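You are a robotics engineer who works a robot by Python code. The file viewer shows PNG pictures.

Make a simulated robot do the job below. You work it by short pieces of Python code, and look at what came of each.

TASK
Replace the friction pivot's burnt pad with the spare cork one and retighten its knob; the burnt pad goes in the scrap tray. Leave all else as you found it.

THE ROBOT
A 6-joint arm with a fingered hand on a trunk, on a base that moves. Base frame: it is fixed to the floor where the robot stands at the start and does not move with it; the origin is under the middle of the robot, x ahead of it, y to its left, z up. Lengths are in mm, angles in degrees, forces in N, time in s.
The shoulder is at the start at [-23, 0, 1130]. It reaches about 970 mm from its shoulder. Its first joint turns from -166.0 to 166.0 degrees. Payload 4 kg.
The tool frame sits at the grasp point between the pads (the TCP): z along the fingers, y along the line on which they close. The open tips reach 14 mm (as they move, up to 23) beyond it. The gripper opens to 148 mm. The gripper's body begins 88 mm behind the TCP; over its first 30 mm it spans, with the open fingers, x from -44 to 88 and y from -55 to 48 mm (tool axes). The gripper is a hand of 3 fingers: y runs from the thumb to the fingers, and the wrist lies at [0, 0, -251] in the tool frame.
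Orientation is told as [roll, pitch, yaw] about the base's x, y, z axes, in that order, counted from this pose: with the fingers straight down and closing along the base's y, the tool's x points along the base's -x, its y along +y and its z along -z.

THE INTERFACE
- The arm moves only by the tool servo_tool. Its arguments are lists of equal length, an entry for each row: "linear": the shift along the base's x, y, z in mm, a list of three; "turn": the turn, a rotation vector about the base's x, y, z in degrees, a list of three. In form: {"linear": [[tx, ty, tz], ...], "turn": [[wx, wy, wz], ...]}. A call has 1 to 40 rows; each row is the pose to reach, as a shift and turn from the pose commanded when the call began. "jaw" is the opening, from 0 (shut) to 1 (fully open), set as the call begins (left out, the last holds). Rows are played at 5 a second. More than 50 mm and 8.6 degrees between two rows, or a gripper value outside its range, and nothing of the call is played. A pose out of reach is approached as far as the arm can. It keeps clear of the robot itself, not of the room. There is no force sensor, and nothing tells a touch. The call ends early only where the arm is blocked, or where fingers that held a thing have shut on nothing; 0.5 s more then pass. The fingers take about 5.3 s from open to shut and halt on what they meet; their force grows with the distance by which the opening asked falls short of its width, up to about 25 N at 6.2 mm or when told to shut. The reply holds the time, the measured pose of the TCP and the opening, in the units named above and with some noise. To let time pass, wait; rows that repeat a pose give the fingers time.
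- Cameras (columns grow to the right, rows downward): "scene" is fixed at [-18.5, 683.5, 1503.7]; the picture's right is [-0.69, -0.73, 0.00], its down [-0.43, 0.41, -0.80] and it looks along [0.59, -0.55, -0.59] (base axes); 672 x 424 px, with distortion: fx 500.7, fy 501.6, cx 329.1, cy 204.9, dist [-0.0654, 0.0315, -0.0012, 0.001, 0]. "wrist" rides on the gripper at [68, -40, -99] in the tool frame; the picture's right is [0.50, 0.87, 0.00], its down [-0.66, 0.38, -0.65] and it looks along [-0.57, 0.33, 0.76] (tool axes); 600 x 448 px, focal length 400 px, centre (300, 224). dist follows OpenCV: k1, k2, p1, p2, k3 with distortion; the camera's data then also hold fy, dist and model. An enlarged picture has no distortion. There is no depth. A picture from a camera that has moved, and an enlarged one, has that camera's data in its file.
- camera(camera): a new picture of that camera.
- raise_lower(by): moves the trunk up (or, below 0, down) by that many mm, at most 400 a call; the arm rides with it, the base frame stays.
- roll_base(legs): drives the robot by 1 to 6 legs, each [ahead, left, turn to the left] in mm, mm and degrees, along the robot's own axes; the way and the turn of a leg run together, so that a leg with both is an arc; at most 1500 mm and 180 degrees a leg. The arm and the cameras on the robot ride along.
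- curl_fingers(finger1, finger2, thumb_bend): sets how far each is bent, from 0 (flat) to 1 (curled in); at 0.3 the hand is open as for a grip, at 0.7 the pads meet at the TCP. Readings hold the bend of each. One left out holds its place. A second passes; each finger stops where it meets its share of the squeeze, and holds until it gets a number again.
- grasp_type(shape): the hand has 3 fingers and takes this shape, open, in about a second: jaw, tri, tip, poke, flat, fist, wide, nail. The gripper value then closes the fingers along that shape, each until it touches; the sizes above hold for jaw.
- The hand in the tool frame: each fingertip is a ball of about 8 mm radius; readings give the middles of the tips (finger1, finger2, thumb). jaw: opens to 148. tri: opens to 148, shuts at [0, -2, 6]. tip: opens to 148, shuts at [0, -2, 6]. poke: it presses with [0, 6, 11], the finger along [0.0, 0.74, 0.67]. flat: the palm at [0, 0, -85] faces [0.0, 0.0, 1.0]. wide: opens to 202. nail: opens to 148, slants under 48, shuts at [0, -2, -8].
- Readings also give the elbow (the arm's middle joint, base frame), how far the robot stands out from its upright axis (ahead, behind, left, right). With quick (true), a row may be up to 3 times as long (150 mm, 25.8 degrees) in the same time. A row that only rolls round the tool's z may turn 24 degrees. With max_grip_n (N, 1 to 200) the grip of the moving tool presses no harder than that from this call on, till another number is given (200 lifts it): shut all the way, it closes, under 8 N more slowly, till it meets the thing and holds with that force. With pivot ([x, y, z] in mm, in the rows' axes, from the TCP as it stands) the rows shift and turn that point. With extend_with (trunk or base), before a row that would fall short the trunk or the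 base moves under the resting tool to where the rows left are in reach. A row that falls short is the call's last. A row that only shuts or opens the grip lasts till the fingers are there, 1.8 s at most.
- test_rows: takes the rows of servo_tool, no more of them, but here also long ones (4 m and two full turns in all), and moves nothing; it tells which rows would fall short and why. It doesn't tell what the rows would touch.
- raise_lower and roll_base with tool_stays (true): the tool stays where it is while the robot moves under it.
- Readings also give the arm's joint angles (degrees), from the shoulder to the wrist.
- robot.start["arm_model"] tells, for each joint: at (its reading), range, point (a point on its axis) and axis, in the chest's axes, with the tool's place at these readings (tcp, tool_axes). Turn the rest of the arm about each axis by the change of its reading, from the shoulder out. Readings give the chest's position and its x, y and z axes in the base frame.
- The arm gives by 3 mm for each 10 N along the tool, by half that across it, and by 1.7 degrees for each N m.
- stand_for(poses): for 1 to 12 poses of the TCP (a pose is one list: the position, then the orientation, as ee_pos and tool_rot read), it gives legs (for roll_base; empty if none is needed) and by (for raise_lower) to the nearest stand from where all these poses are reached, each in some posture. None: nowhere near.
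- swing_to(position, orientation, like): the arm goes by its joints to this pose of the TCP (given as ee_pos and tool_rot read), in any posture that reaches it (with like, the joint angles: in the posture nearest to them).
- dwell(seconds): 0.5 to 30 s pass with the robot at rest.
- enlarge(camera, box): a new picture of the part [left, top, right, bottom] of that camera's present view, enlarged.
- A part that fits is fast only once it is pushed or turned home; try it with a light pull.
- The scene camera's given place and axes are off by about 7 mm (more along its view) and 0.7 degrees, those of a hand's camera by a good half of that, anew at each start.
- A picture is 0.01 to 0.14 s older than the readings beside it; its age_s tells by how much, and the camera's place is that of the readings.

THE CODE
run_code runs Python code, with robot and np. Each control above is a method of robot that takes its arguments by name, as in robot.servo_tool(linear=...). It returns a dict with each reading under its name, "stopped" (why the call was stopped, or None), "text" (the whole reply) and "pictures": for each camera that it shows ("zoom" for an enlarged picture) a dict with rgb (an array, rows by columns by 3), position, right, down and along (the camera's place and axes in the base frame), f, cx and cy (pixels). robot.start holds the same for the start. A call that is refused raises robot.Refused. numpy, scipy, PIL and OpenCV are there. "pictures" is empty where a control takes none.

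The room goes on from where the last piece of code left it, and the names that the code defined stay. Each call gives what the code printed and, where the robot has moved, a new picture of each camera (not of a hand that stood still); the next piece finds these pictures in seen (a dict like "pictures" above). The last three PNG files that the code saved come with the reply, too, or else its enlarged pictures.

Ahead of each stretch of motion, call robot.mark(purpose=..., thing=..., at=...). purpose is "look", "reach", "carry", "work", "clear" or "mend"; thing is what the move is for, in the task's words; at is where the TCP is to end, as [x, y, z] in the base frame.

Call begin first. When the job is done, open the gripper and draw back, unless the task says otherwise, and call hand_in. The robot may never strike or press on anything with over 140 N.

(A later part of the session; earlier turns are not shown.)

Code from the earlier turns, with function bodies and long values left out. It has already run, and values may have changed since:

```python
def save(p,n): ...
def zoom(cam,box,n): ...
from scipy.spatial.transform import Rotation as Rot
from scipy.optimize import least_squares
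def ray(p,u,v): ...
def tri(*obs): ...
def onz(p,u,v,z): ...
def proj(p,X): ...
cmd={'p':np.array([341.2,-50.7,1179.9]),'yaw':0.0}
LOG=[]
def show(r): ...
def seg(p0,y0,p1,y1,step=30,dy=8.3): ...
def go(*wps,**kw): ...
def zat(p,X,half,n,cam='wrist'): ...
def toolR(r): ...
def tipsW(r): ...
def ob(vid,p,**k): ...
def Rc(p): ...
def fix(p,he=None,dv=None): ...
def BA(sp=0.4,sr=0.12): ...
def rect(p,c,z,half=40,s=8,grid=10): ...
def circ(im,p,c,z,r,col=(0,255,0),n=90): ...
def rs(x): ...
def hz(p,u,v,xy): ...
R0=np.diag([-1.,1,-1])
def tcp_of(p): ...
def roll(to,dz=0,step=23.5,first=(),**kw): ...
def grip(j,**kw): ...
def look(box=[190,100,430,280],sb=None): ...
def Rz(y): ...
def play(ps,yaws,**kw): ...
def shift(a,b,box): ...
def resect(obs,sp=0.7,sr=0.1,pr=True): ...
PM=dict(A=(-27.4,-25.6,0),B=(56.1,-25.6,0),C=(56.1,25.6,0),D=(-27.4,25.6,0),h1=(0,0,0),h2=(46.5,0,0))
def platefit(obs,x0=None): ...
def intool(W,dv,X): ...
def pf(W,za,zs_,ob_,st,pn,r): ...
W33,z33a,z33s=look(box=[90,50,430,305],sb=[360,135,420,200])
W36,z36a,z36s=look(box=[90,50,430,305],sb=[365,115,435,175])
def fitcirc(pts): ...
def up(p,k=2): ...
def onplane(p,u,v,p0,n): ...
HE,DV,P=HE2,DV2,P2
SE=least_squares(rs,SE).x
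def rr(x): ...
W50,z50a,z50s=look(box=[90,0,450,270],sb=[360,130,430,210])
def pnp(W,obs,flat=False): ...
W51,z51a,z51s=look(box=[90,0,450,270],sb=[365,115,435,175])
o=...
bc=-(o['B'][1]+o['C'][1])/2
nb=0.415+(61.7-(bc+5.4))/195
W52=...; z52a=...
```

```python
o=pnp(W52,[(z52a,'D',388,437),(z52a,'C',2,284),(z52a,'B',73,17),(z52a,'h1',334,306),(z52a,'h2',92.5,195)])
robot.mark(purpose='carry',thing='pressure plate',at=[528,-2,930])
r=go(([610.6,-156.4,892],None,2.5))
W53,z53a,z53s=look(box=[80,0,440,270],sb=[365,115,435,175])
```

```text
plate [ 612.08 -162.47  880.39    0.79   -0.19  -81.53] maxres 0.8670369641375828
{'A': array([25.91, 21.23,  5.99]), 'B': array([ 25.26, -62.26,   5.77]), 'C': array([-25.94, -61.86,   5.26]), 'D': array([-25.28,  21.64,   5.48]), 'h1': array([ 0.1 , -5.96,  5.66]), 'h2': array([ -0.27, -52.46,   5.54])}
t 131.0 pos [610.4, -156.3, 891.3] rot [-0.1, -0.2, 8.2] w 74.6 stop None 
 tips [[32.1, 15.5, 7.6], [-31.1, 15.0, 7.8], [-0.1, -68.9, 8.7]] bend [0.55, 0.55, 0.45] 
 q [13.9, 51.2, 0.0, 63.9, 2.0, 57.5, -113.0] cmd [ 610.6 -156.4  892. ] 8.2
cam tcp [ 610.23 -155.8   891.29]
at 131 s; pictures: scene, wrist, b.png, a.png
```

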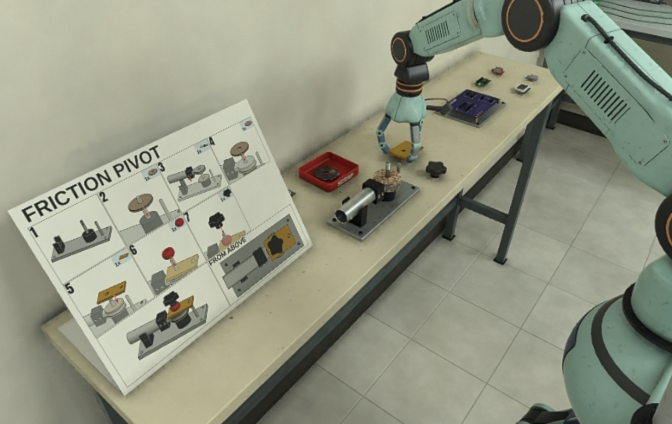

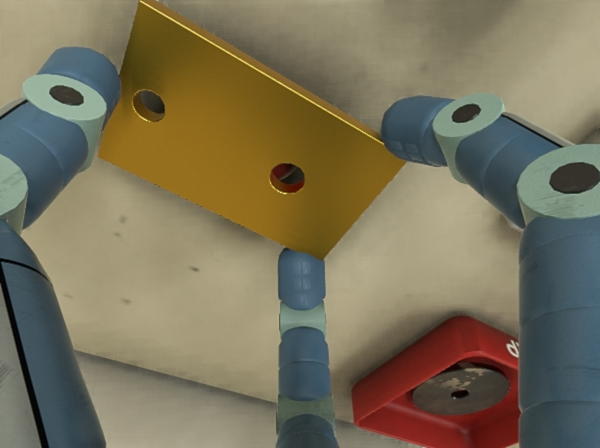

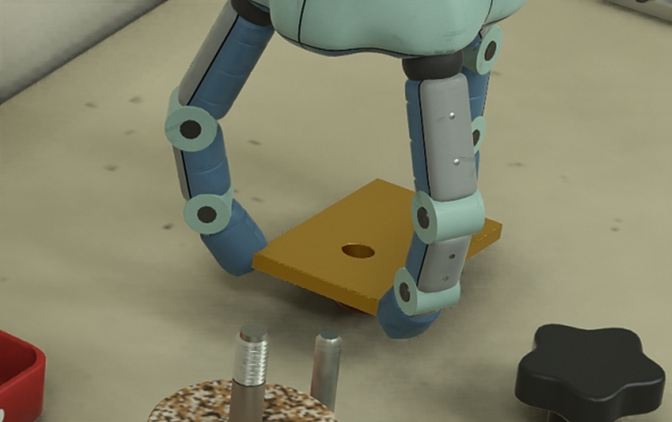

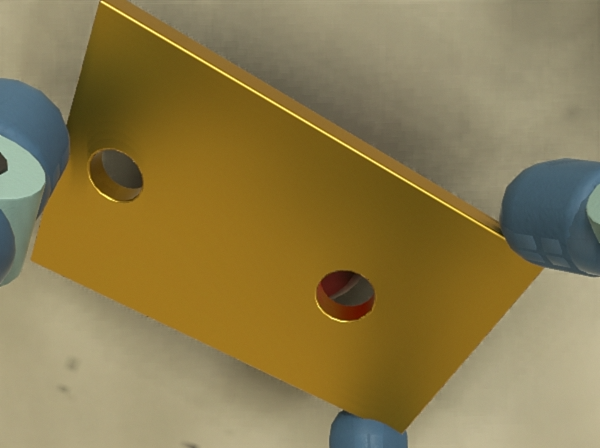

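```python
robot.mark(purpose='mend',thing='pressure plate',at=[615,-187,886])
r=go(([610.6,-156.4,887.6],None,2.5))
r=robot.curl_fingers(finger1=0.48,finger2=0.48,thumb_bend=0.33);show(r);LOG.append(r)
W54,z54a,z54s=look(box=[80,0,440,270],sb=[365,115,435,175])
```

```text
t 131.9 pos [610.1, -155.8, 887.2] rot [-0.2, -0.2, 8.2] w 76.0 stop None 
 tips [[31.2, 16.2, 7.9], [-31.6, 15.9, 8.4], [0.2, -69.5, 9.0]] bend [0.55, 0.55, 0.45] 
 q [13.9, 51.6, 0.0, 63.7, 2.0, 57.3, -113.0] cmd [ 610.6 -156.4  887.6] 8.2
t 133.1 pos [610.2, -156.1, 886.9] rot [-0.1, -0.2, 8.2] w 97.3 stop None 
 tips [[42.1, 24.1, 6.2], [-41.8, 24.1, 5.9], [0.1, -80.3, 6.2]] bend [0.48, 0.48, 0.34] 
 q [13.9, 51.7, 0.0, 63.7, 2.1, 57.3, -113.1] cmd [ 610.6 -156.4  887.6] 8.2
cam tcp [ 611.87 -156.62  886.62]
at 133 s; pictures: scene, wrist, b.png, a.png
```

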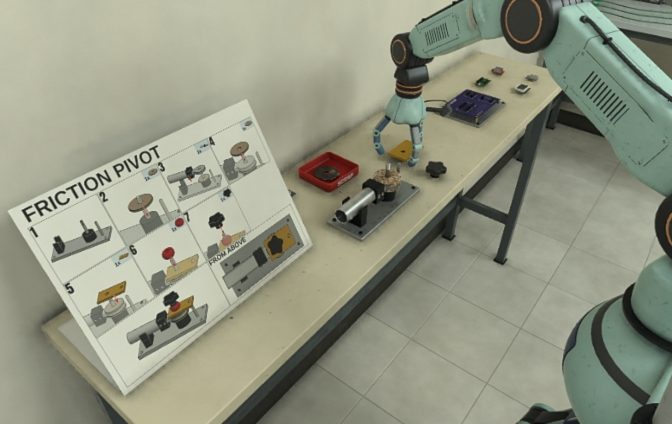

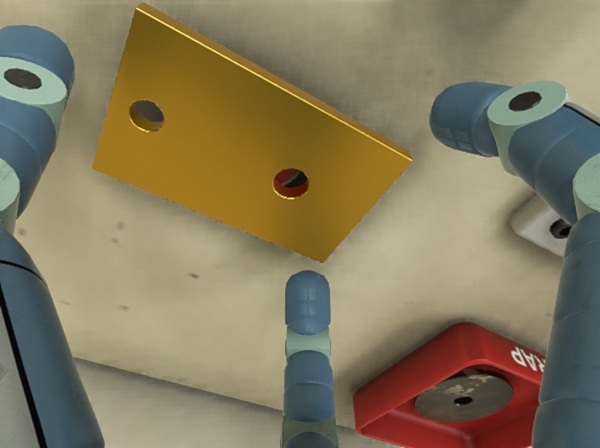

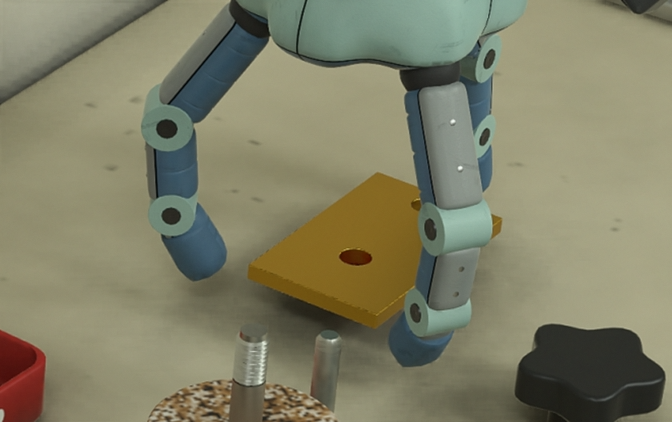

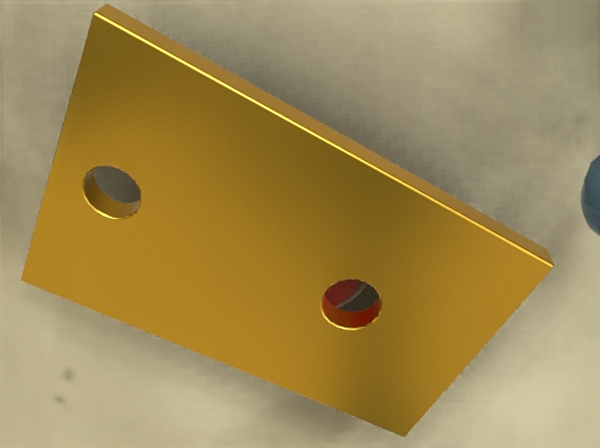

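```python
o=pnp(W54,[(z54a,'A',554,267),(z54a,'D',405,436),(z54a,'C',21,278),(z54a,'B',95,13),(z54a,'h1',351.5,304),(z54a,'h2',112,192)],True)
d=Rz(8.2).apply(R0@(o['h1']-[0,26,3.8]));print(d)
tgt=cmd['p']+d+[0,-0.8,0]
r=go((tgt,8.3,17),jaw=0.53,max_grip_n=18)
W55,z55a,z55s=look(box=[150,50,510,320],sb=[365,115,435,175])
```

```text
plate [ 612.26 -162.36  880.9    -0.01    0.01  -81.98] maxres 1.7044052199158273
{'A': array([26.  , 21.72,  5.58]), 'B': array([ 26.14, -61.78,   5.78]), 'C': array([-25.06, -61.86,   5.94]), 'D': array([-25.2 ,  21.64,   5.75]), 'h1': array([ 0.44, -5.72,  5.73]), 'h2': array([  0.52, -52.22,   5.84])}
[  4.09 -31.46  -1.93]
t 134.0 pos [614.0, -187.7, 885.5] rot [0.0, -0.2, 8.2] w 77.1 stop None 
 tips [[35.4, 19.4, 5.1], [-35.0, 20.0, 4.5], [-0.1, -50.5, 5.9]] bend [0.53, 0.53, 0.47] 
 q [16.6, 54.0, 0.0, 59.3, 2.5, 59.5, -115.8] cmd [ 614.69 -188.66  885.67] 8.3
cam tcp [ 613.76 -188.26  884.94]
at 134 s; pictures: scene, wrist, b.png, a.png
```

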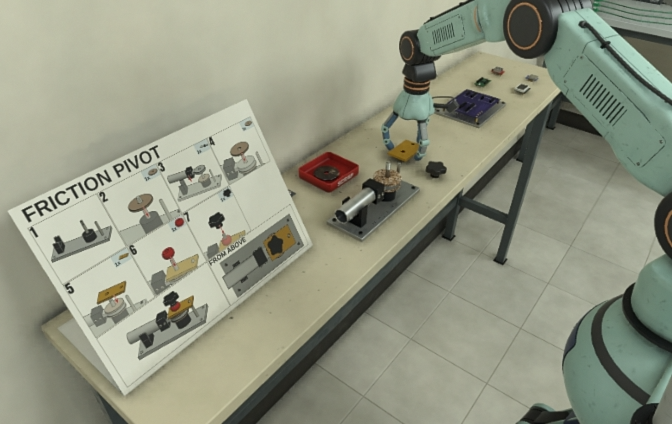

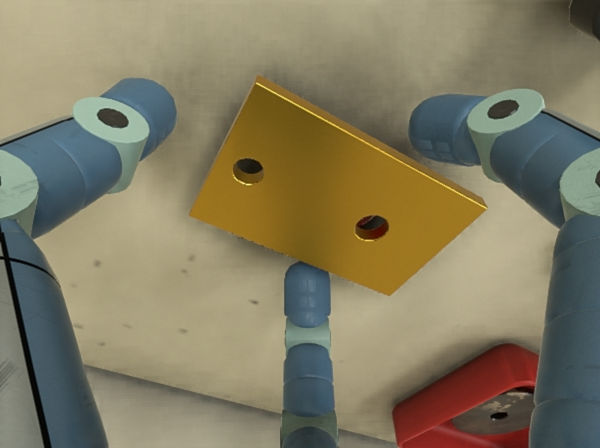

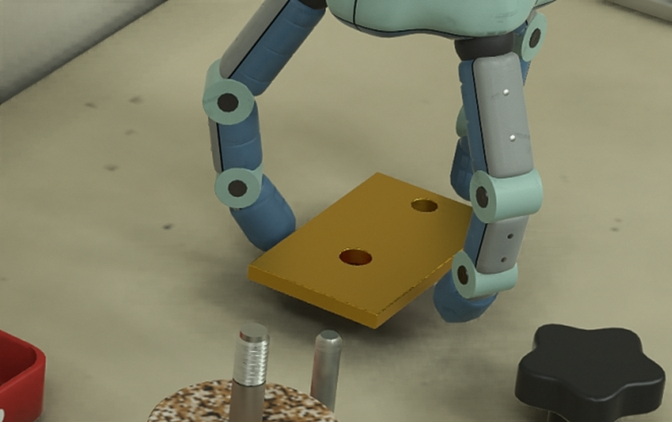

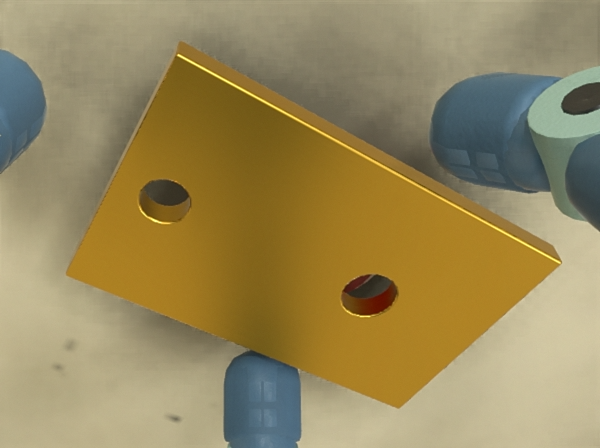

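```python
o=pnp(W55,[(z55a,'A',562,264),(z55a,'D',399,409),(z55a,'C',65,273),(z55a,'B',177,54),(z55a,'h1',370,295),(z55a,'h2',164,201)],True)
print(shift(z54s,z55s,[320,240,385,280]))
if 2.8<o['h1'][2]<5.0:
    r=grip(0.0)
    W56,z56a,z56s=look(box=[150,50,510,320],sb=[365,115,435,175])
    print(shift(z55a,z56a,[330,265,410,330]),shift(z55a,z56a,[130,170,200,235]))
```

```text
plate [ 610.87 -162.24  881.31   -0.01    0.01  -82.03] maxres 1.1261061406577255
{'A': array([24.76, 53.62,  3.49]), 'B': array([ 24.91, -29.88,   3.6 ]), 'C': array([-26.29, -29.97,   3.75]), 'D': array([-26.44,  53.53,   3.64]), 'h1': array([-0.79, 26.17,  3.6 ]), 'h2': array([ -0.71, -20.33,   3.66])}
(np.float32(-0.06), np.float32(-0.03), 0.995)
t 135.7 pos [614.1, -187.6, 885.5] rot [-0.1, -0.2, 8.2] w 53.5 stop None 
 tips [[30.0, 13.4, 5.0], [-31.7, 16.6, 4.7], [-0.2, -27.8, 3.9]] bend [0.57, 0.56, 0.57] 
 q [16.5, 54.0, 0.0, 59.4, 2.4, 59.4, -115.7] cmd [ 614.69 -188.66  885.67] 8.3
cam tcp [ 613.82 -188.07  884.93]
(np.float32(30.72), np.float32(10.18), 0.928) (np.float32(36.15), np.float32(20.83), 0.911)
at 136 s; pictures: scene, wrist, b.png, a.png
```

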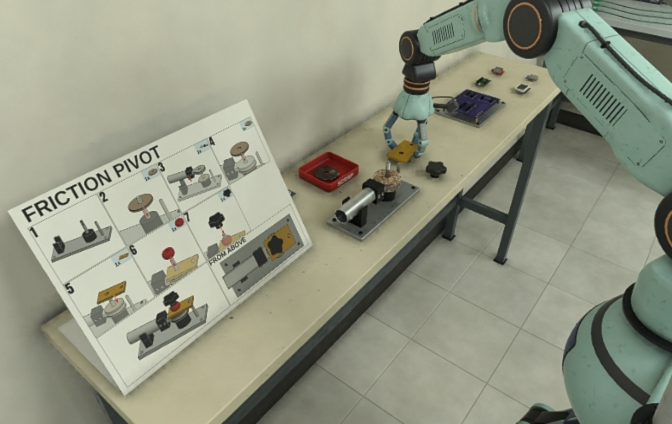

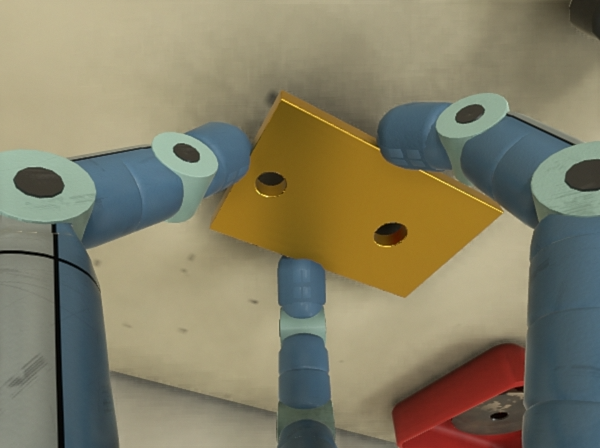

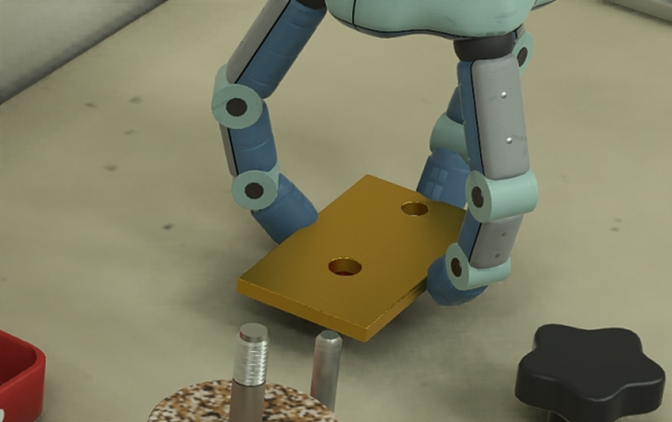

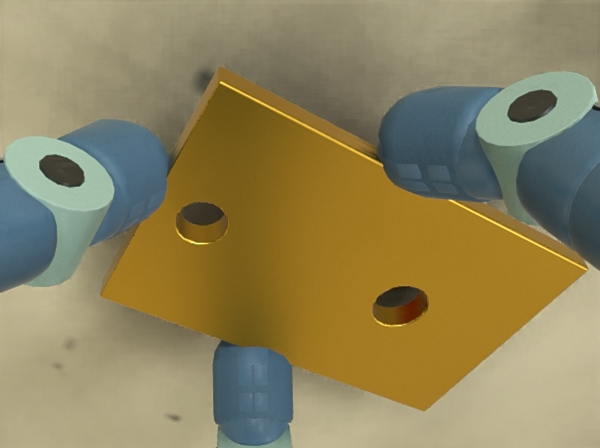

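```python
o=pnp(W56,[(z56a,'A',587,270),(z56a,'D',425,411),(z56a,'C',101,295),(z56a,'B',219,82),(z56a,'h1',400.5,306),(z56a,'h2',202,223)])
s=fix(z56s,SE);a=fix(z56a)
_=platefit([(a,'A',587,270),(a,'D',425,411),(a,'C',101,295),(a,'B',219,82),(s,'D',238,280),(s,'C',367,175),(s,'A',364,330),(s,'h1',345,267),(s,'h2',414,209)],[610,-156,881,0,0,-82])
```

```text
plate [ 609.5  -154.45  880.48    0.06   -2.69  -81.54] maxres 0.8609322152513528
{'A': array([25.37, 61.1 ,  5.54]), 'B': array([ 24.78, -22.32,   1.81]), 'C': array([-26.41, -21.96,   1.92]), 'D': array([-25.82,  61.45,   5.65]), 'h1': array([-0.42, 33.9 ,  4.37]), 'h2': array([ -0.75, -12.55,   2.29])}
plate [ 609.67 -154.36  880.38    0.19   -2.72  -81.62] res [-0.76  0.15 -0.86  0.32  0.37  0.73  0.5   0.87  0.21 -0.76  0.31  0.57  2.31 -0.47 -0.29  1.46  1.26  1.11]
{'A': array([ 580.35, -131.02,  878.99]), 'B': array([ 592.52, -213.53,  882.96]), 'C': array([ 643.17, -206.06,  883.13]), 'D': array([ 631.01, -123.55,  879.16]), 'h1': array([ 609.67, -154.36,  880.38]), 'h2': array([ 616.44, -200.31,  882.59])}
at 136 s; pictures: none, as the robot has not moved
```

```python
robot.mark(purpose='carry',thing='pressure plate',at=[534,-40,928])
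r=go((cmd['p']+[0,0,8],None,2.7))
W57,z57a,z57s=look(box=[150,50,510,320],sb=[365,115,435,175])
print(shift(z56a,z57a,[360,275,440,340]),shift(z56a,z57a,[170,195,235,255]))
```

```text
t 136.8 pos [614.1, -188.5, 893.3] rot [-0.2, -0.1, 8.6] w 52.5 stop None 
 tips [[29.8, 14.5, 5.3], [-31.7, 16.6, 4.7], [-0.2, -27.8, 3.9]] bend [0.56, 0.55, 0.57] 
 q [16.6, 53.4, 0.0, 59.2, 2.3, 60.2, -116.2] cmd [ 614.69 -188.66  893.67] 8.3
cam tcp [ 614.98 -189.54  893.58]
(np.float32(2.06), np.float32(0.15), 0.846) (np.float32(4.02), np.float32(0.95), 0.912)
at 137 s; pictures: scene, wrist, b.png, a.png
```

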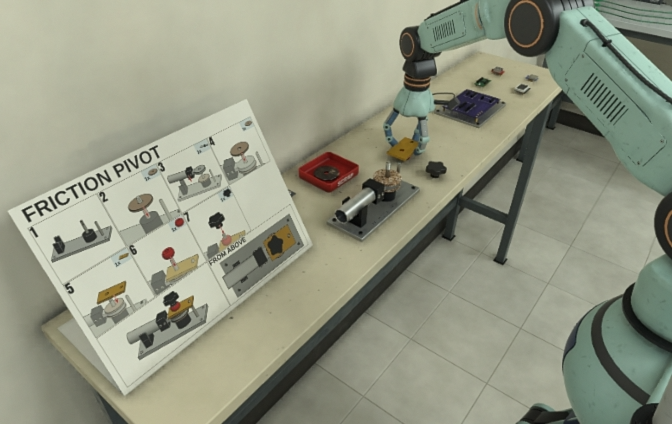

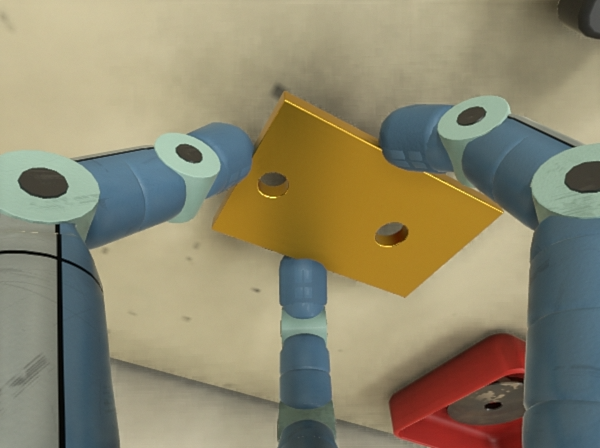

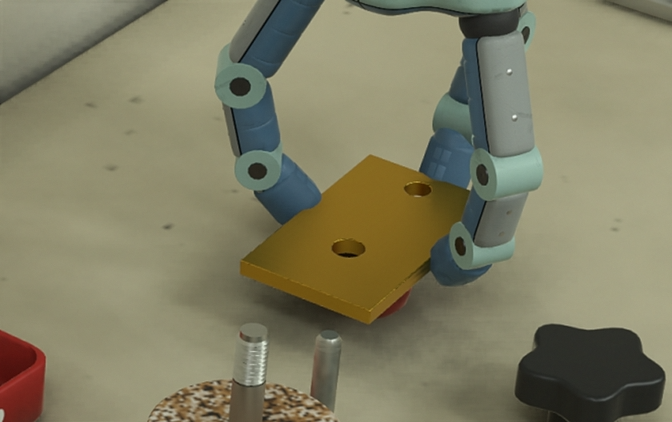

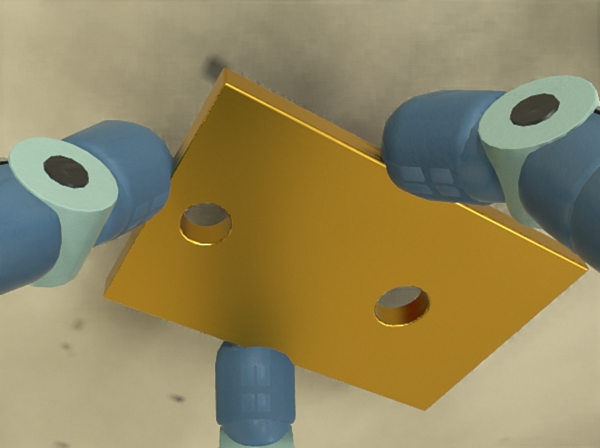

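```python
o=pnp(W57,[(z57a,'A',588,269),(z57a,'D',426,410),(z57a,'C',104,295),(z57a,'B',224,83),(z57a,'h1',402,306),(z57a,'h2',206,224)])
tl=np.degrees(np.arctan2(o['h1'][2]-o['h2'][2],46.5));print(tl)
ax=np.array([np.cos(np.radians(8.5)),np.sin(np.radians(8.5)),0])
TILT=Rot.from_rotvec(ax*(tl+0.2),degrees=True)
yaw=8.0
G=np.array([*P['stud'][:2],963.8])-(TILT*Rz(yaw+0.25)).apply(R0@o['h1']);print(G)
G=G+[0,-0.3,0.8]
r=go((cmd['p']+[0,0,12],yaw,12),([606,-172,935],yaw,22),([575,-115,978],yaw,26),([540,-55,984],yaw,24),(G+[0,0,9],yaw,14),(G,yaw,4.5))
W58,z58a,z58s=look(box=[150,50,510,320],sb=[360,135,420,200])
print(shift(z57a,z58a,[360,275,440,340]),shift(z57a,z58a,[170,195,235,255]))
```

```text
plate [ 610.27 -155.32  888.56    0.2    -3.28  -81.24] maxres 1.3632463396396588
{'A': array([25.26, 61.84,  6.29]), 'B': array([ 24.99, -21.54,   1.9 ]), 'C': array([-26.21, -21.37,   1.91]), 'D': array([-25.94,  62.01,   6.3 ]), 'h1': array([-0.43, 34.56,  4.85]), 'h2': array([ -0.58, -11.87,   2.41])}
3.0079406247747573
[533.5  -40.7  966.71]
t 139.9 pos [534.5, -41.0, 966.5] rot [2.9, 0.1, 8.1] w 52.9 stop None 
 tips [[30.2, 16.3, 5.8], [-32.1, 18.6, 5.2], [-0.2, -27.8, 3.9]] bend [0.56, 0.55, 0.58] 
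 q [5.6, 31.6, 0.0, 88.6, 4.4, 53.4, -106.3] cmd [533.5  -41.   967.51] 8.0
cam tcp [535.48 -40.68 966.05]
(np.float32(3.04), np.float32(0.81), 0.733) (np.float32(340.57), np.float32(0.22), 0.562)
at 140 s; pictures: scene, wrist, b.png, a.png
```

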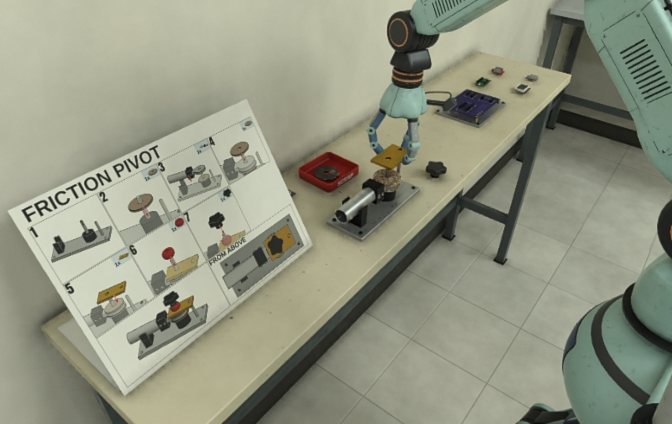

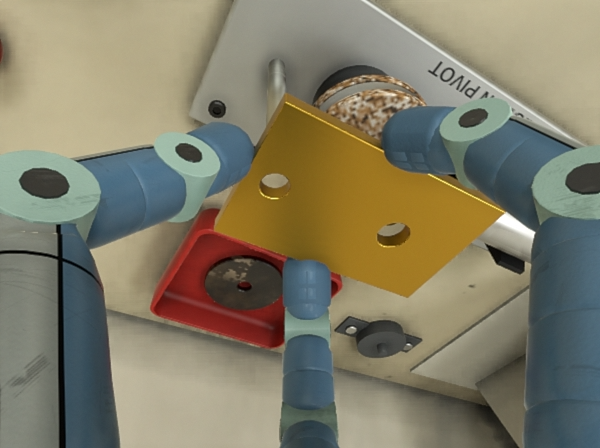

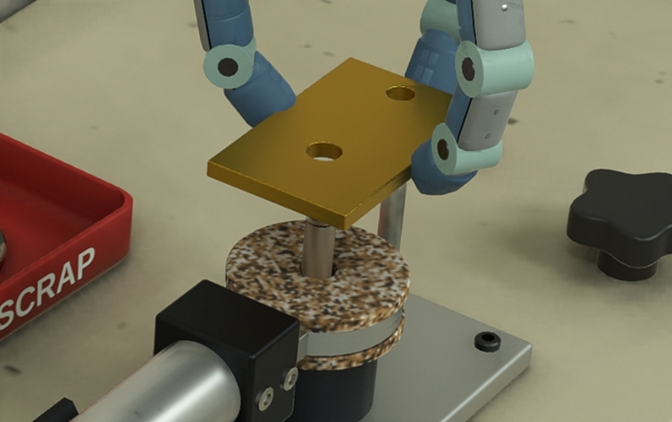

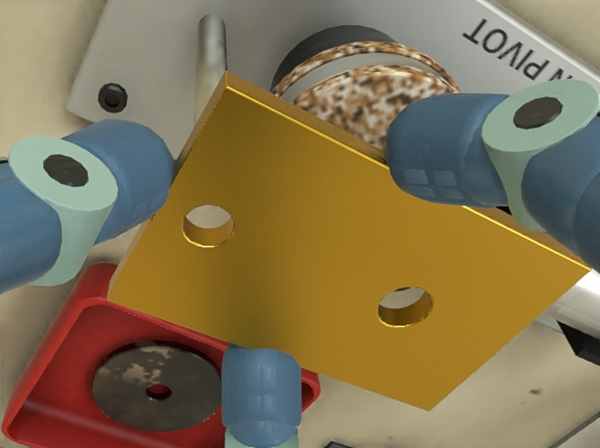

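```python
z58b=zoom('wrist',[345,200,445,275],'c.png')
dv=resect([(z58a,'s3',112,101),(W58,'peg',382,353),(W58,'scr',351.5,330.5)])
a=fix(z58a,dv=dv);s=fix(z58s,SE)
x,o=platefit([(a,'A',591,270),(a,'D',430,411),(a,'C',106,299),(a,'B',225,84),(a,'h1',405.5,307),(a,'h2',208.5,226),(s,'D',208,162),(s,'C',351,57),(s,'A',344,216),(s,'h1',324,151),(s,'h2',401,93)],[529,-6,963,0,0,-82])
print('stud',P['stud'],'pin',P['pin'],np.degrees(np.arctan2(*(P['pin']-P['stud'])[1::-1])))
print(proj(fix(z33s,SE),P['stud']))
_=pnp(W58,[(z58a,'A',591,270),(z58a,'D',430,411),(z58a,'C',106,299),(z58a,'B',225,84),(z58a,'h1',405.5,307),(z58a,'h2',208.5,226)])
```

```text
dv [-0.63 -0.42 -0.2  -0.01  0.04 -0.01] res [ 0.05 -0.77  0.74  0.26 -0.76  0.34]
plate [529.99  -6.16 963.01   0.16  -0.12 -81.34] res [-0.33 -0.73 -1.12  0.14  1.14 -0.22  1.22  1.56  0.22  0.19 -1.19 -1.08  0.18 -1.44 -0.56 -0.28  1.68 -0.19 -0.21  0.73  0.2   0.13]
{'A': array([500.56,  17.07, 962.88]), 'B': array([513.13, -65.48, 963.05]), 'C': array([563.75, -57.77, 963.19]), 'D': array([551.18,  24.78, 963.02]), 'h1': array([529.99,  -6.16, 963.01]), 'h2': array([536.99, -52.13, 963.1 ])}
stud [528.94  -6.22 954.83] pin [535.84 -52.06 930.58] -81.42843739354431
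[324.44 174.94]
plate [530.52  -5.9  963.56   0.25  -0.1  -81.29] maxres 1.6020736980936192
{'A': array([25.79, 62.08,  5.91]), 'B': array([ 25.05, -21.3 ,   1.45]), 'C': array([-26.15, -20.83,   1.16]), 'D': array([-25.41,  62.55,   5.62]), 'h1': array([-0.05, 34.95,  4.3 ]), 'h2': array([ -0.46, -11.48,   1.82])}
at 140 s; pictures: c.png
```

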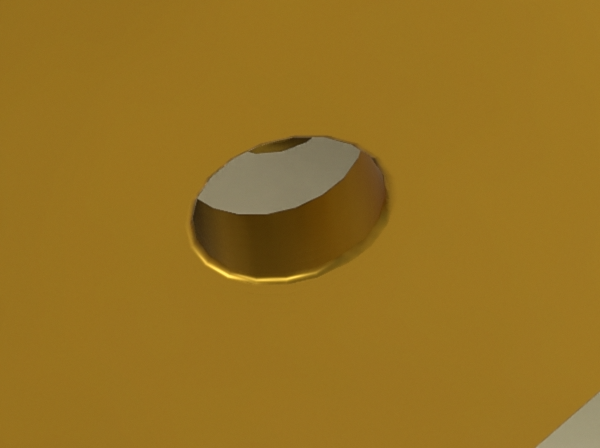

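```python
G=cmd['p']+[-0.9,0,0]
r=go((G+[0,0,-1],None,3),(G+[0,0,-11],None,2.5))
W59,z59a,z59s=look(box=[150,50,510,320],sb=[360,135,420,200])
print(shift(z58a,z59a,[180,200,240,255]))
```

```text
t 141.2 pos [533.1, -40.1, 955.0] rot [2.9, 0.2, 8.1] w 52.1 stop None 
 tips [[30.2, 16.3, 5.8], [-32.1, 18.6, 5.2], [-0.2, -27.8, 3.9]] bend [0.56, 0.55, 0.58] 
 q [5.5, 32.3, 0.0, 89.5, 4.5, 51.9, -106.4] cmd [532.6  -41.   956.51] 8.0
cam tcp [533.03 -40.53 956.56]
(np.float32(-0.72), np.float32(-1.15), 0.956)
at 141 s; pictures: scene, wrist, b.png, a.png
```

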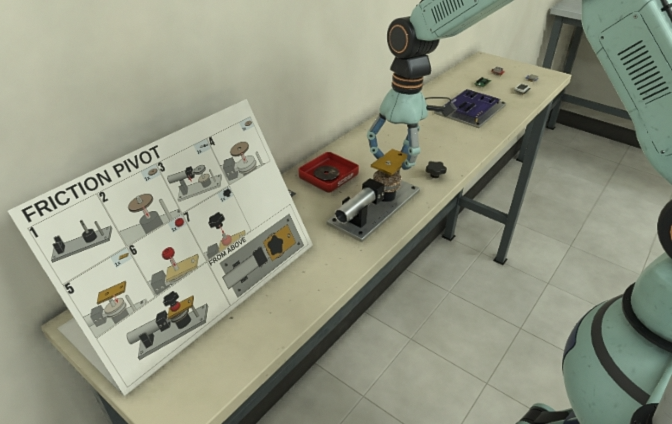

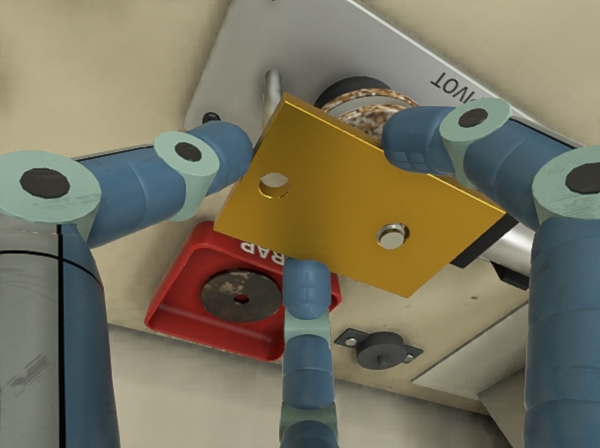

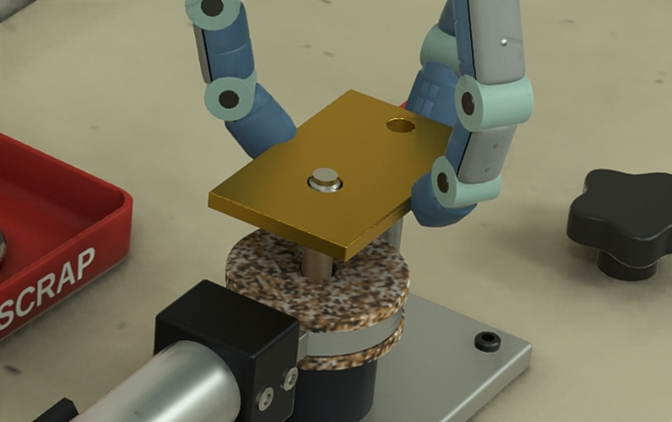

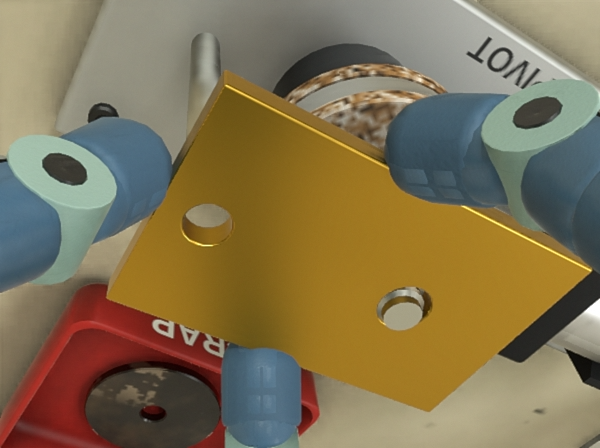

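```python
G=cmd['p']+[0.3,-0.2,0]
r=go((G+[0,0,-14],None,4.7),(G+[0,0,-22],None,2))
W60,z60a,z60s=look(box=[150,50,510,320],sb=[360,135,420,200])
```

```text
t 142.9 pos [532.4, -41.1, 935.9] rot [2.9, 0.2, 8.1] w 52.0 stop None 
 tips [[30.2, 16.3, 5.8], [-32.1, 18.6, 5.2], [-0.5, -28.1, 5.9]] bend [0.56, 0.55, 0.58] 
 q [5.6, 34.2, 0.0, 90.0, 4.6, 49.5, -106.7] cmd [532.9  -41.2  934.51] 8.0
cam tcp [532.68 -40.95 934.99]
at 143 s; pictures: scene, wrist, b.png, a.png
```

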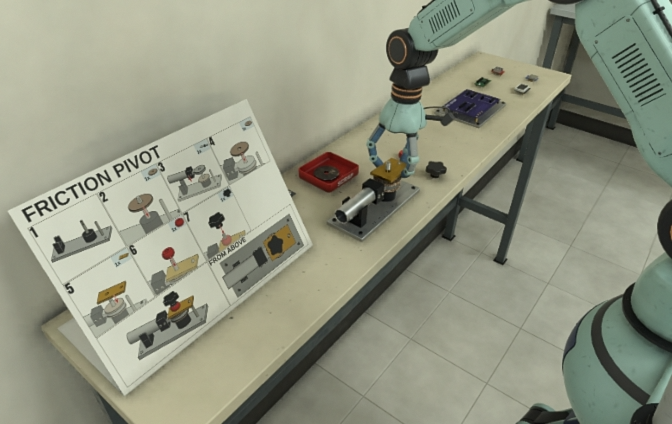

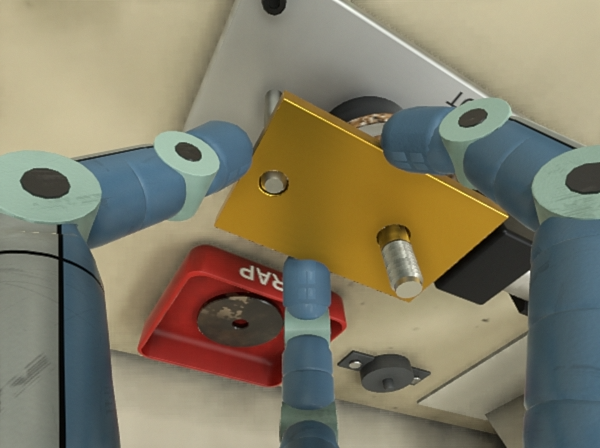

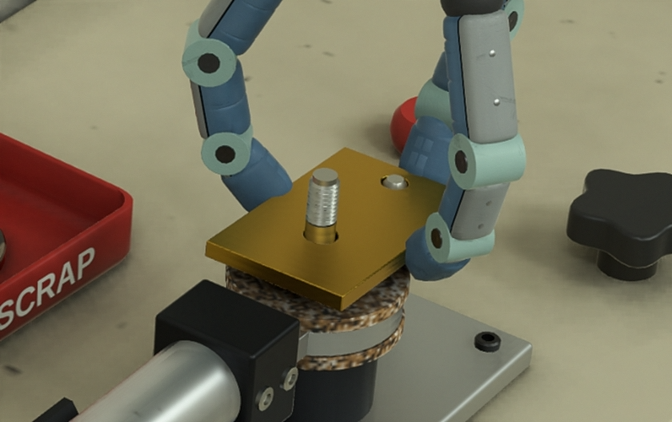

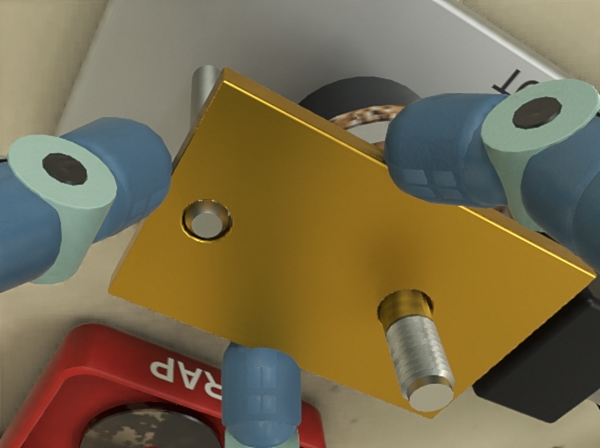

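```python
r=go((cmd['p']+[0.2,0,-7],None,2.4))
W61,z61a,z61s=look(box=[150,50,510,320],sb=[360,135,420,200])
robot.mark(purpose='clear',thing='pressure plate',at=[536,-50,970])
r=grip(0.53)
W62,z62a,z62s=look(box=[150,50,510,320],sb=[360,135,420,200]);save(z61s,'c.png')
```

```text
t 143.8 pos [532.9, -41.1, 928.1] rot [2.9, 0.1, 8.1] w 52.0 stop None 
 tips [[30.2, 16.3, 5.8], [-32.1, 18.6, 5.2], [0.1, -27.4, 4.2]] bend [0.56, 0.55, 0.58] 
 q [5.6, 34.8, 0.0, 90.0, 4.7, 48.7, -106.8] cmd [533.1  -41.2  927.51] 8.0
cam tcp [533.62 -41.78 927.62]
t 145.1 pos [533.5, -41.1, 927.4] rot [3.0, 0.1, 8.1] w 78.7 stop None 
 tips [[40.6, 23.9, 6.1], [-40.7, 23.7, 6.4], [0.2, -46.9, 6.4]] bend [0.49, 0.48, 0.49] 
 q [5.6, 34.9, 0.0, 90.1, 4.8, 48.7, -106.9] cmd [533.1  -41.2  927.51] 8.0
cam tcp [533.57 -40.29 926.07]
at 145 s; pictures: scene, wrist, b.png, a.png, c.png
```

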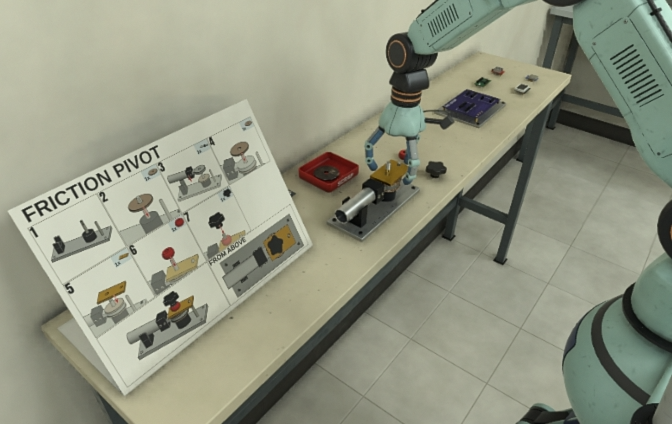

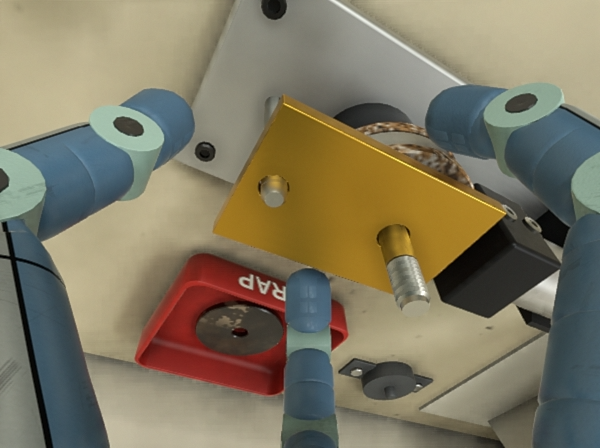

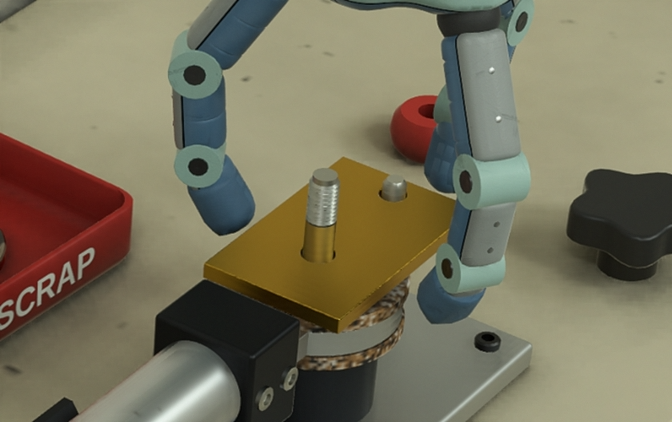

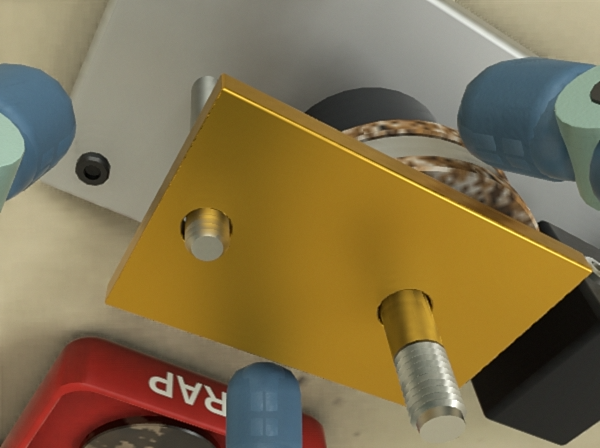

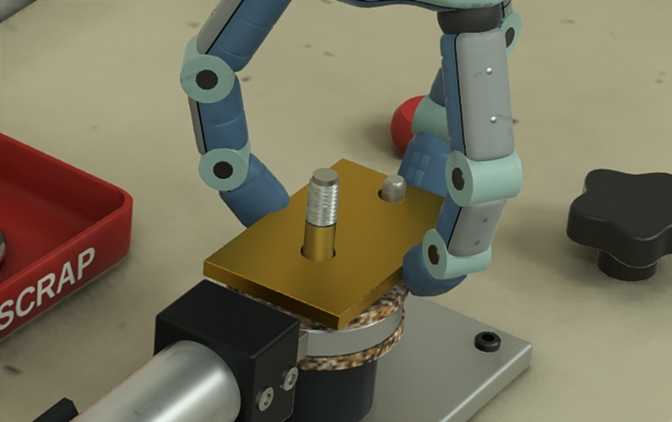

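```python
r=go((cmd['p']+[0,0,24],None,12))
TILT=Rot.from_rotvec([0.15,0.1,0],degrees=True)
robot.mark(purpose='reach',thing='red spring',at=[613,-173,876])
r=go(([545,-62,970],11,30),([585,-125,962],19,38),([608,-163,920],24,32),([613.8,-173.5,897],26,26),([613.8,-173.5,888],26,9),jaw=0.30,max_grip_n=12)
W63,z63a,z63s=look(box=[230,110,390,230],sb=[365,115,435,175])
```

```text
t 145.9 pos [532.3, -40.6, 950.9] rot [3.0, 0.1, 8.1] w 78.2 stop None 
 tips [[40.6, 23.9, 6.1], [-40.7, 23.7, 6.4], [0.2, -46.9, 6.4]] bend [0.49, 0.49, 0.49] 
 q [5.6, 32.7, 0.0, 89.5, 4.6, 51.4, -106.6] cmd [533.1  -41.2  951.51] 8.0
t 147.8 pos [613.5, -173.7, 887.3] rot [0.0, 0.4, 26.0] w 43.7 stop None 
 tips [[26.5, 14.9, 5.9], [-25.9, 15.1, 6.0], [0.4, -30.3, 6.3]] bend [0.58, 0.58, 0.58] 
 q [15.3, 53.5, 0.0, 60.1, 2.1, 59.7, -132.3] cmd [ 613.8 -173.5  888. ] 26.0
cam tcp [ 613.37 -173.16  887.81]
at 148 s; pictures: scene, wrist, b.png, a.png
```

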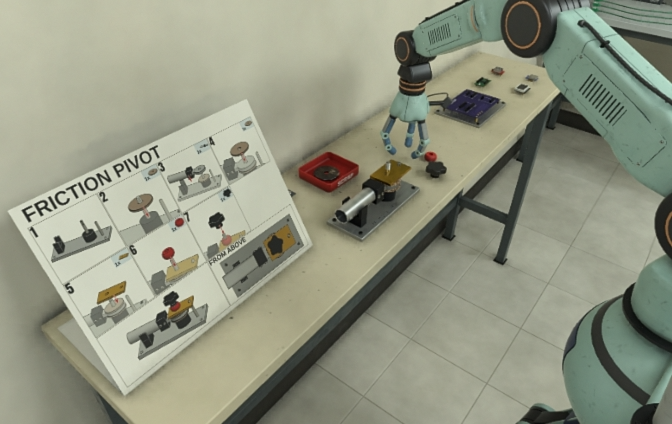

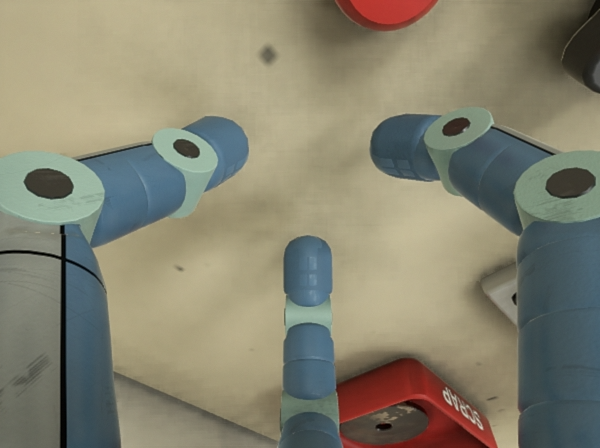

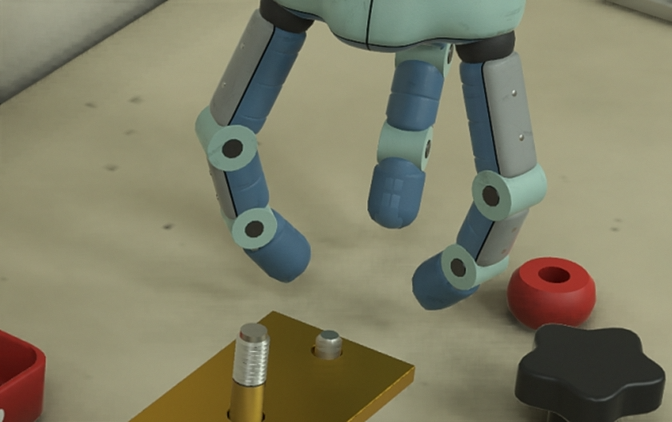

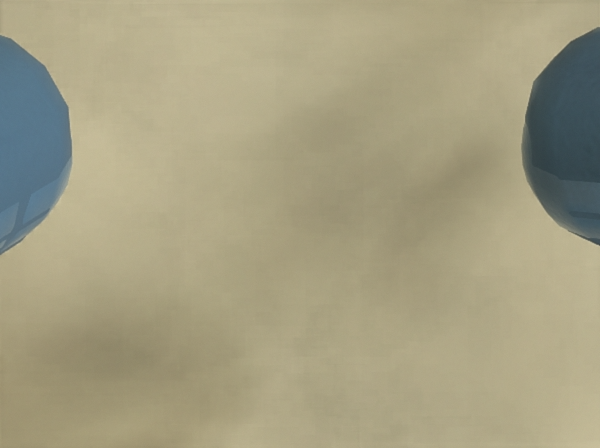

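```python
z63b=zoom('wrist',[310,0,460,112],'c.png');z63t=zoom('scene',[405,140,465,190],'b.png')
s=fix(z63s,SE);sp=onz(s,554,274,875.3);print(sp, onz(fix(z62s,SE),431,110,875.3))
w=fix(W63);print(fitcirc([onz(w,u,v,875.3) for u,v in [(352,2),(365,18),(390,25),(415,19),(433,3)]]))
print('knob',onz(s,590,357,885))
```

```text
[ 563.34 -211.85  875.3 ] [ 613.07 -171.45  875.3 ]
(array([ 562.28, -211.07,   12.34]), np.float64(0.13617288995934373))
knob [ 513.6 -164.2  885. ]
at 148 s; pictures: c.png, b.png
```

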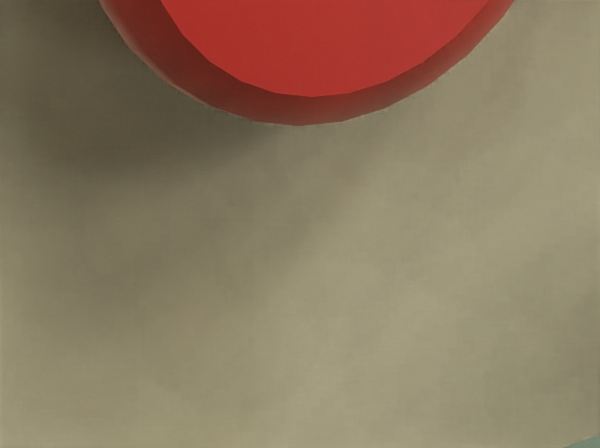

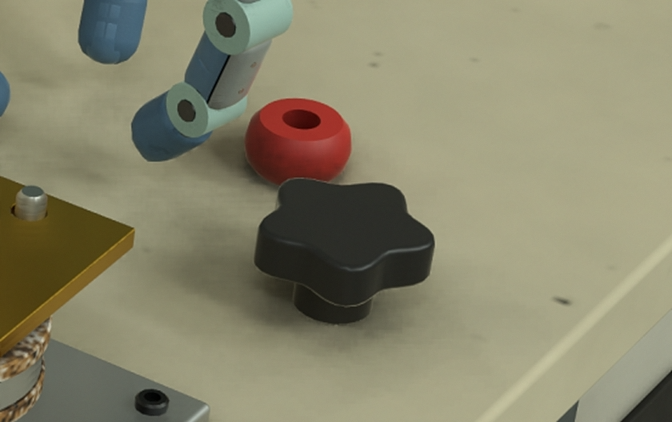

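```python
robot.mark(purpose='mend',thing='red spring',at=[562,-211,876])
TILT=Rot.from_rotvec([0.15,0.0,0],degrees=True)
r=go(([611,-175.5,903],29,10),([570,-206,908],41,18),([562.7,-211.8,903],44,6),jaw=0.33)
W64,z64a,z64s=look(box=[230,80,390,200],sb=[400,125,470,185])
```

```text
t 149.6 pos [563.2, -211.8, 902.1] rot [0.0, -0.2, 44.3] w 48.1 stop None 
 tips [[27.6, 16.1, 5.8], [-28.6, 15.7, 6.2], [-0.1, -31.7, 5.8]] bend [0.57, 0.57, 0.57] 
 q [20.2, 45.8, 0.0, 73.6, 3.3, 53.6, -156.3] cmd [ 562.7 -211.8  903. ] 44.0
cam tcp [ 561.64 -212.42  903.44]
at 150 s; pictures: scene, wrist, b.png, a.png
```

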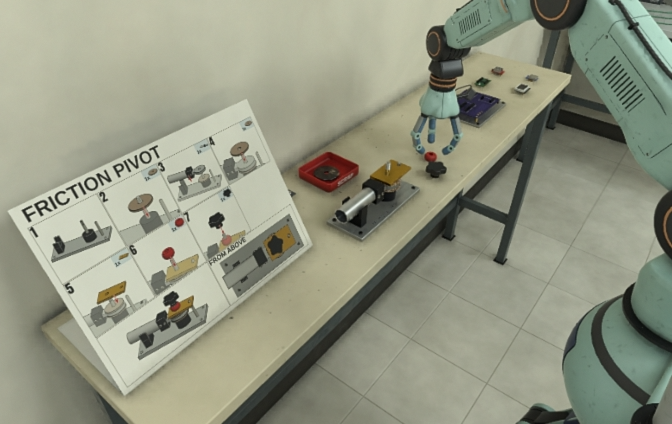

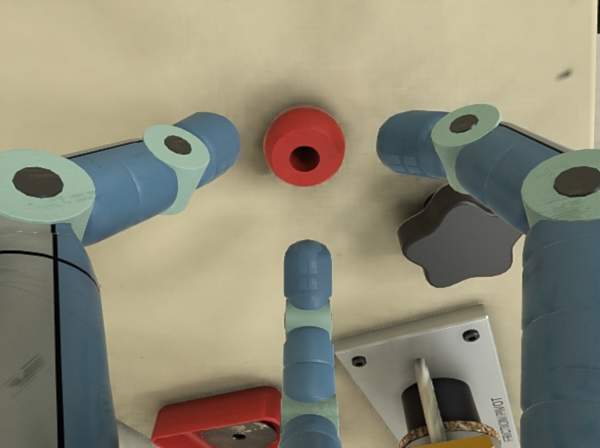

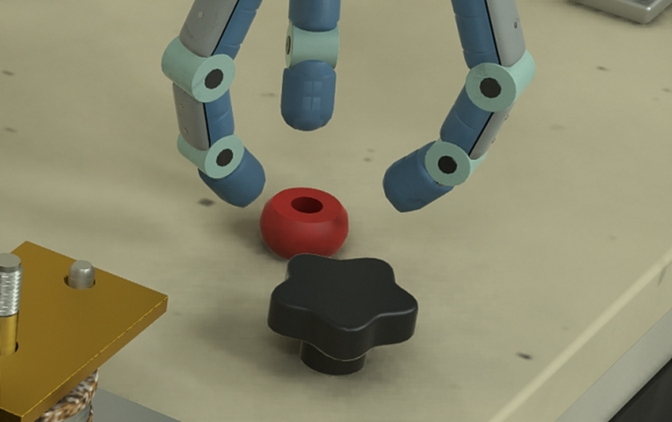

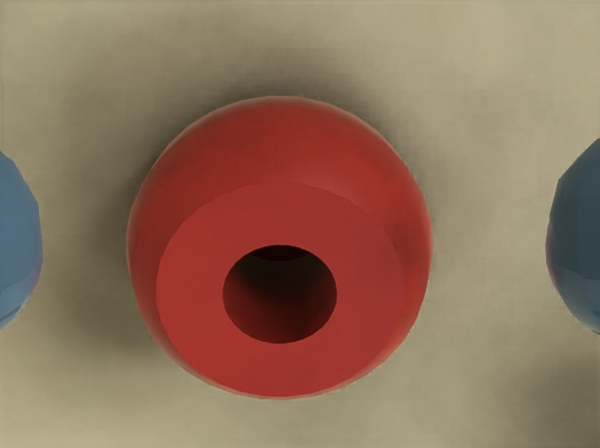

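```python
sp=onz(fix(z64a),280,293,875.3);o=intool(W64,np.zeros(6),sp);print(sp,o)
d=sp[:2]-o[1][:2];print(d)
G=np.array([*(cmd['p'][:2]+d),876.2])
robot.mark(purpose='reach',thing='red spring',at=[float(a) for a in G])
r=go((G+[0,0,8],None,7),(G,None,4))
r=grip(0.0)
W65,z65a,z65s=look(box=[230,110,390,230],sb=[400,125,470,185])
```

```text
[ 562.56 -211.43  875.3 ] (array([-1.29,  0.07, 28.14]), array([ 561.64, -212.42,  903.44]))
[0.92 0.99]
t 151.1 pos [561.6, -210.4, 876.1] rot [0.1, -0.1, 44.2] w 48.1 stop None 
 tips [[27.6, 16.1, 5.8], [-28.6, 15.7, 6.2], [-0.1, -31.7, 5.8]] bend [0.57, 0.57, 0.57] 
 q [19.9, 48.2, 0.0, 73.7, 3.3, 51.2, -156.1] cmd [ 563.62 -210.81  876.2 ] 44.0
t 152.8 pos [561.4, -210.4, 875.9] rot [0.1, -0.1, 44.2] w 25.7 stop None 
 tips [[17.5, 11.6, 5.6], [-16.4, 8.9, 5.3], [0.1, -19.7, 4.9]] bend [0.63, 0.65, 0.63] 
 q [19.9, 48.2, 0.0, 73.7, 3.3, 51.1, -156.1] cmd [ 563.62 -210.81  876.2 ] 44.0
cam tcp [ 563.55 -209.14  874.71]
at 153 s; pictures: scene, wrist, b.png, a.png
```

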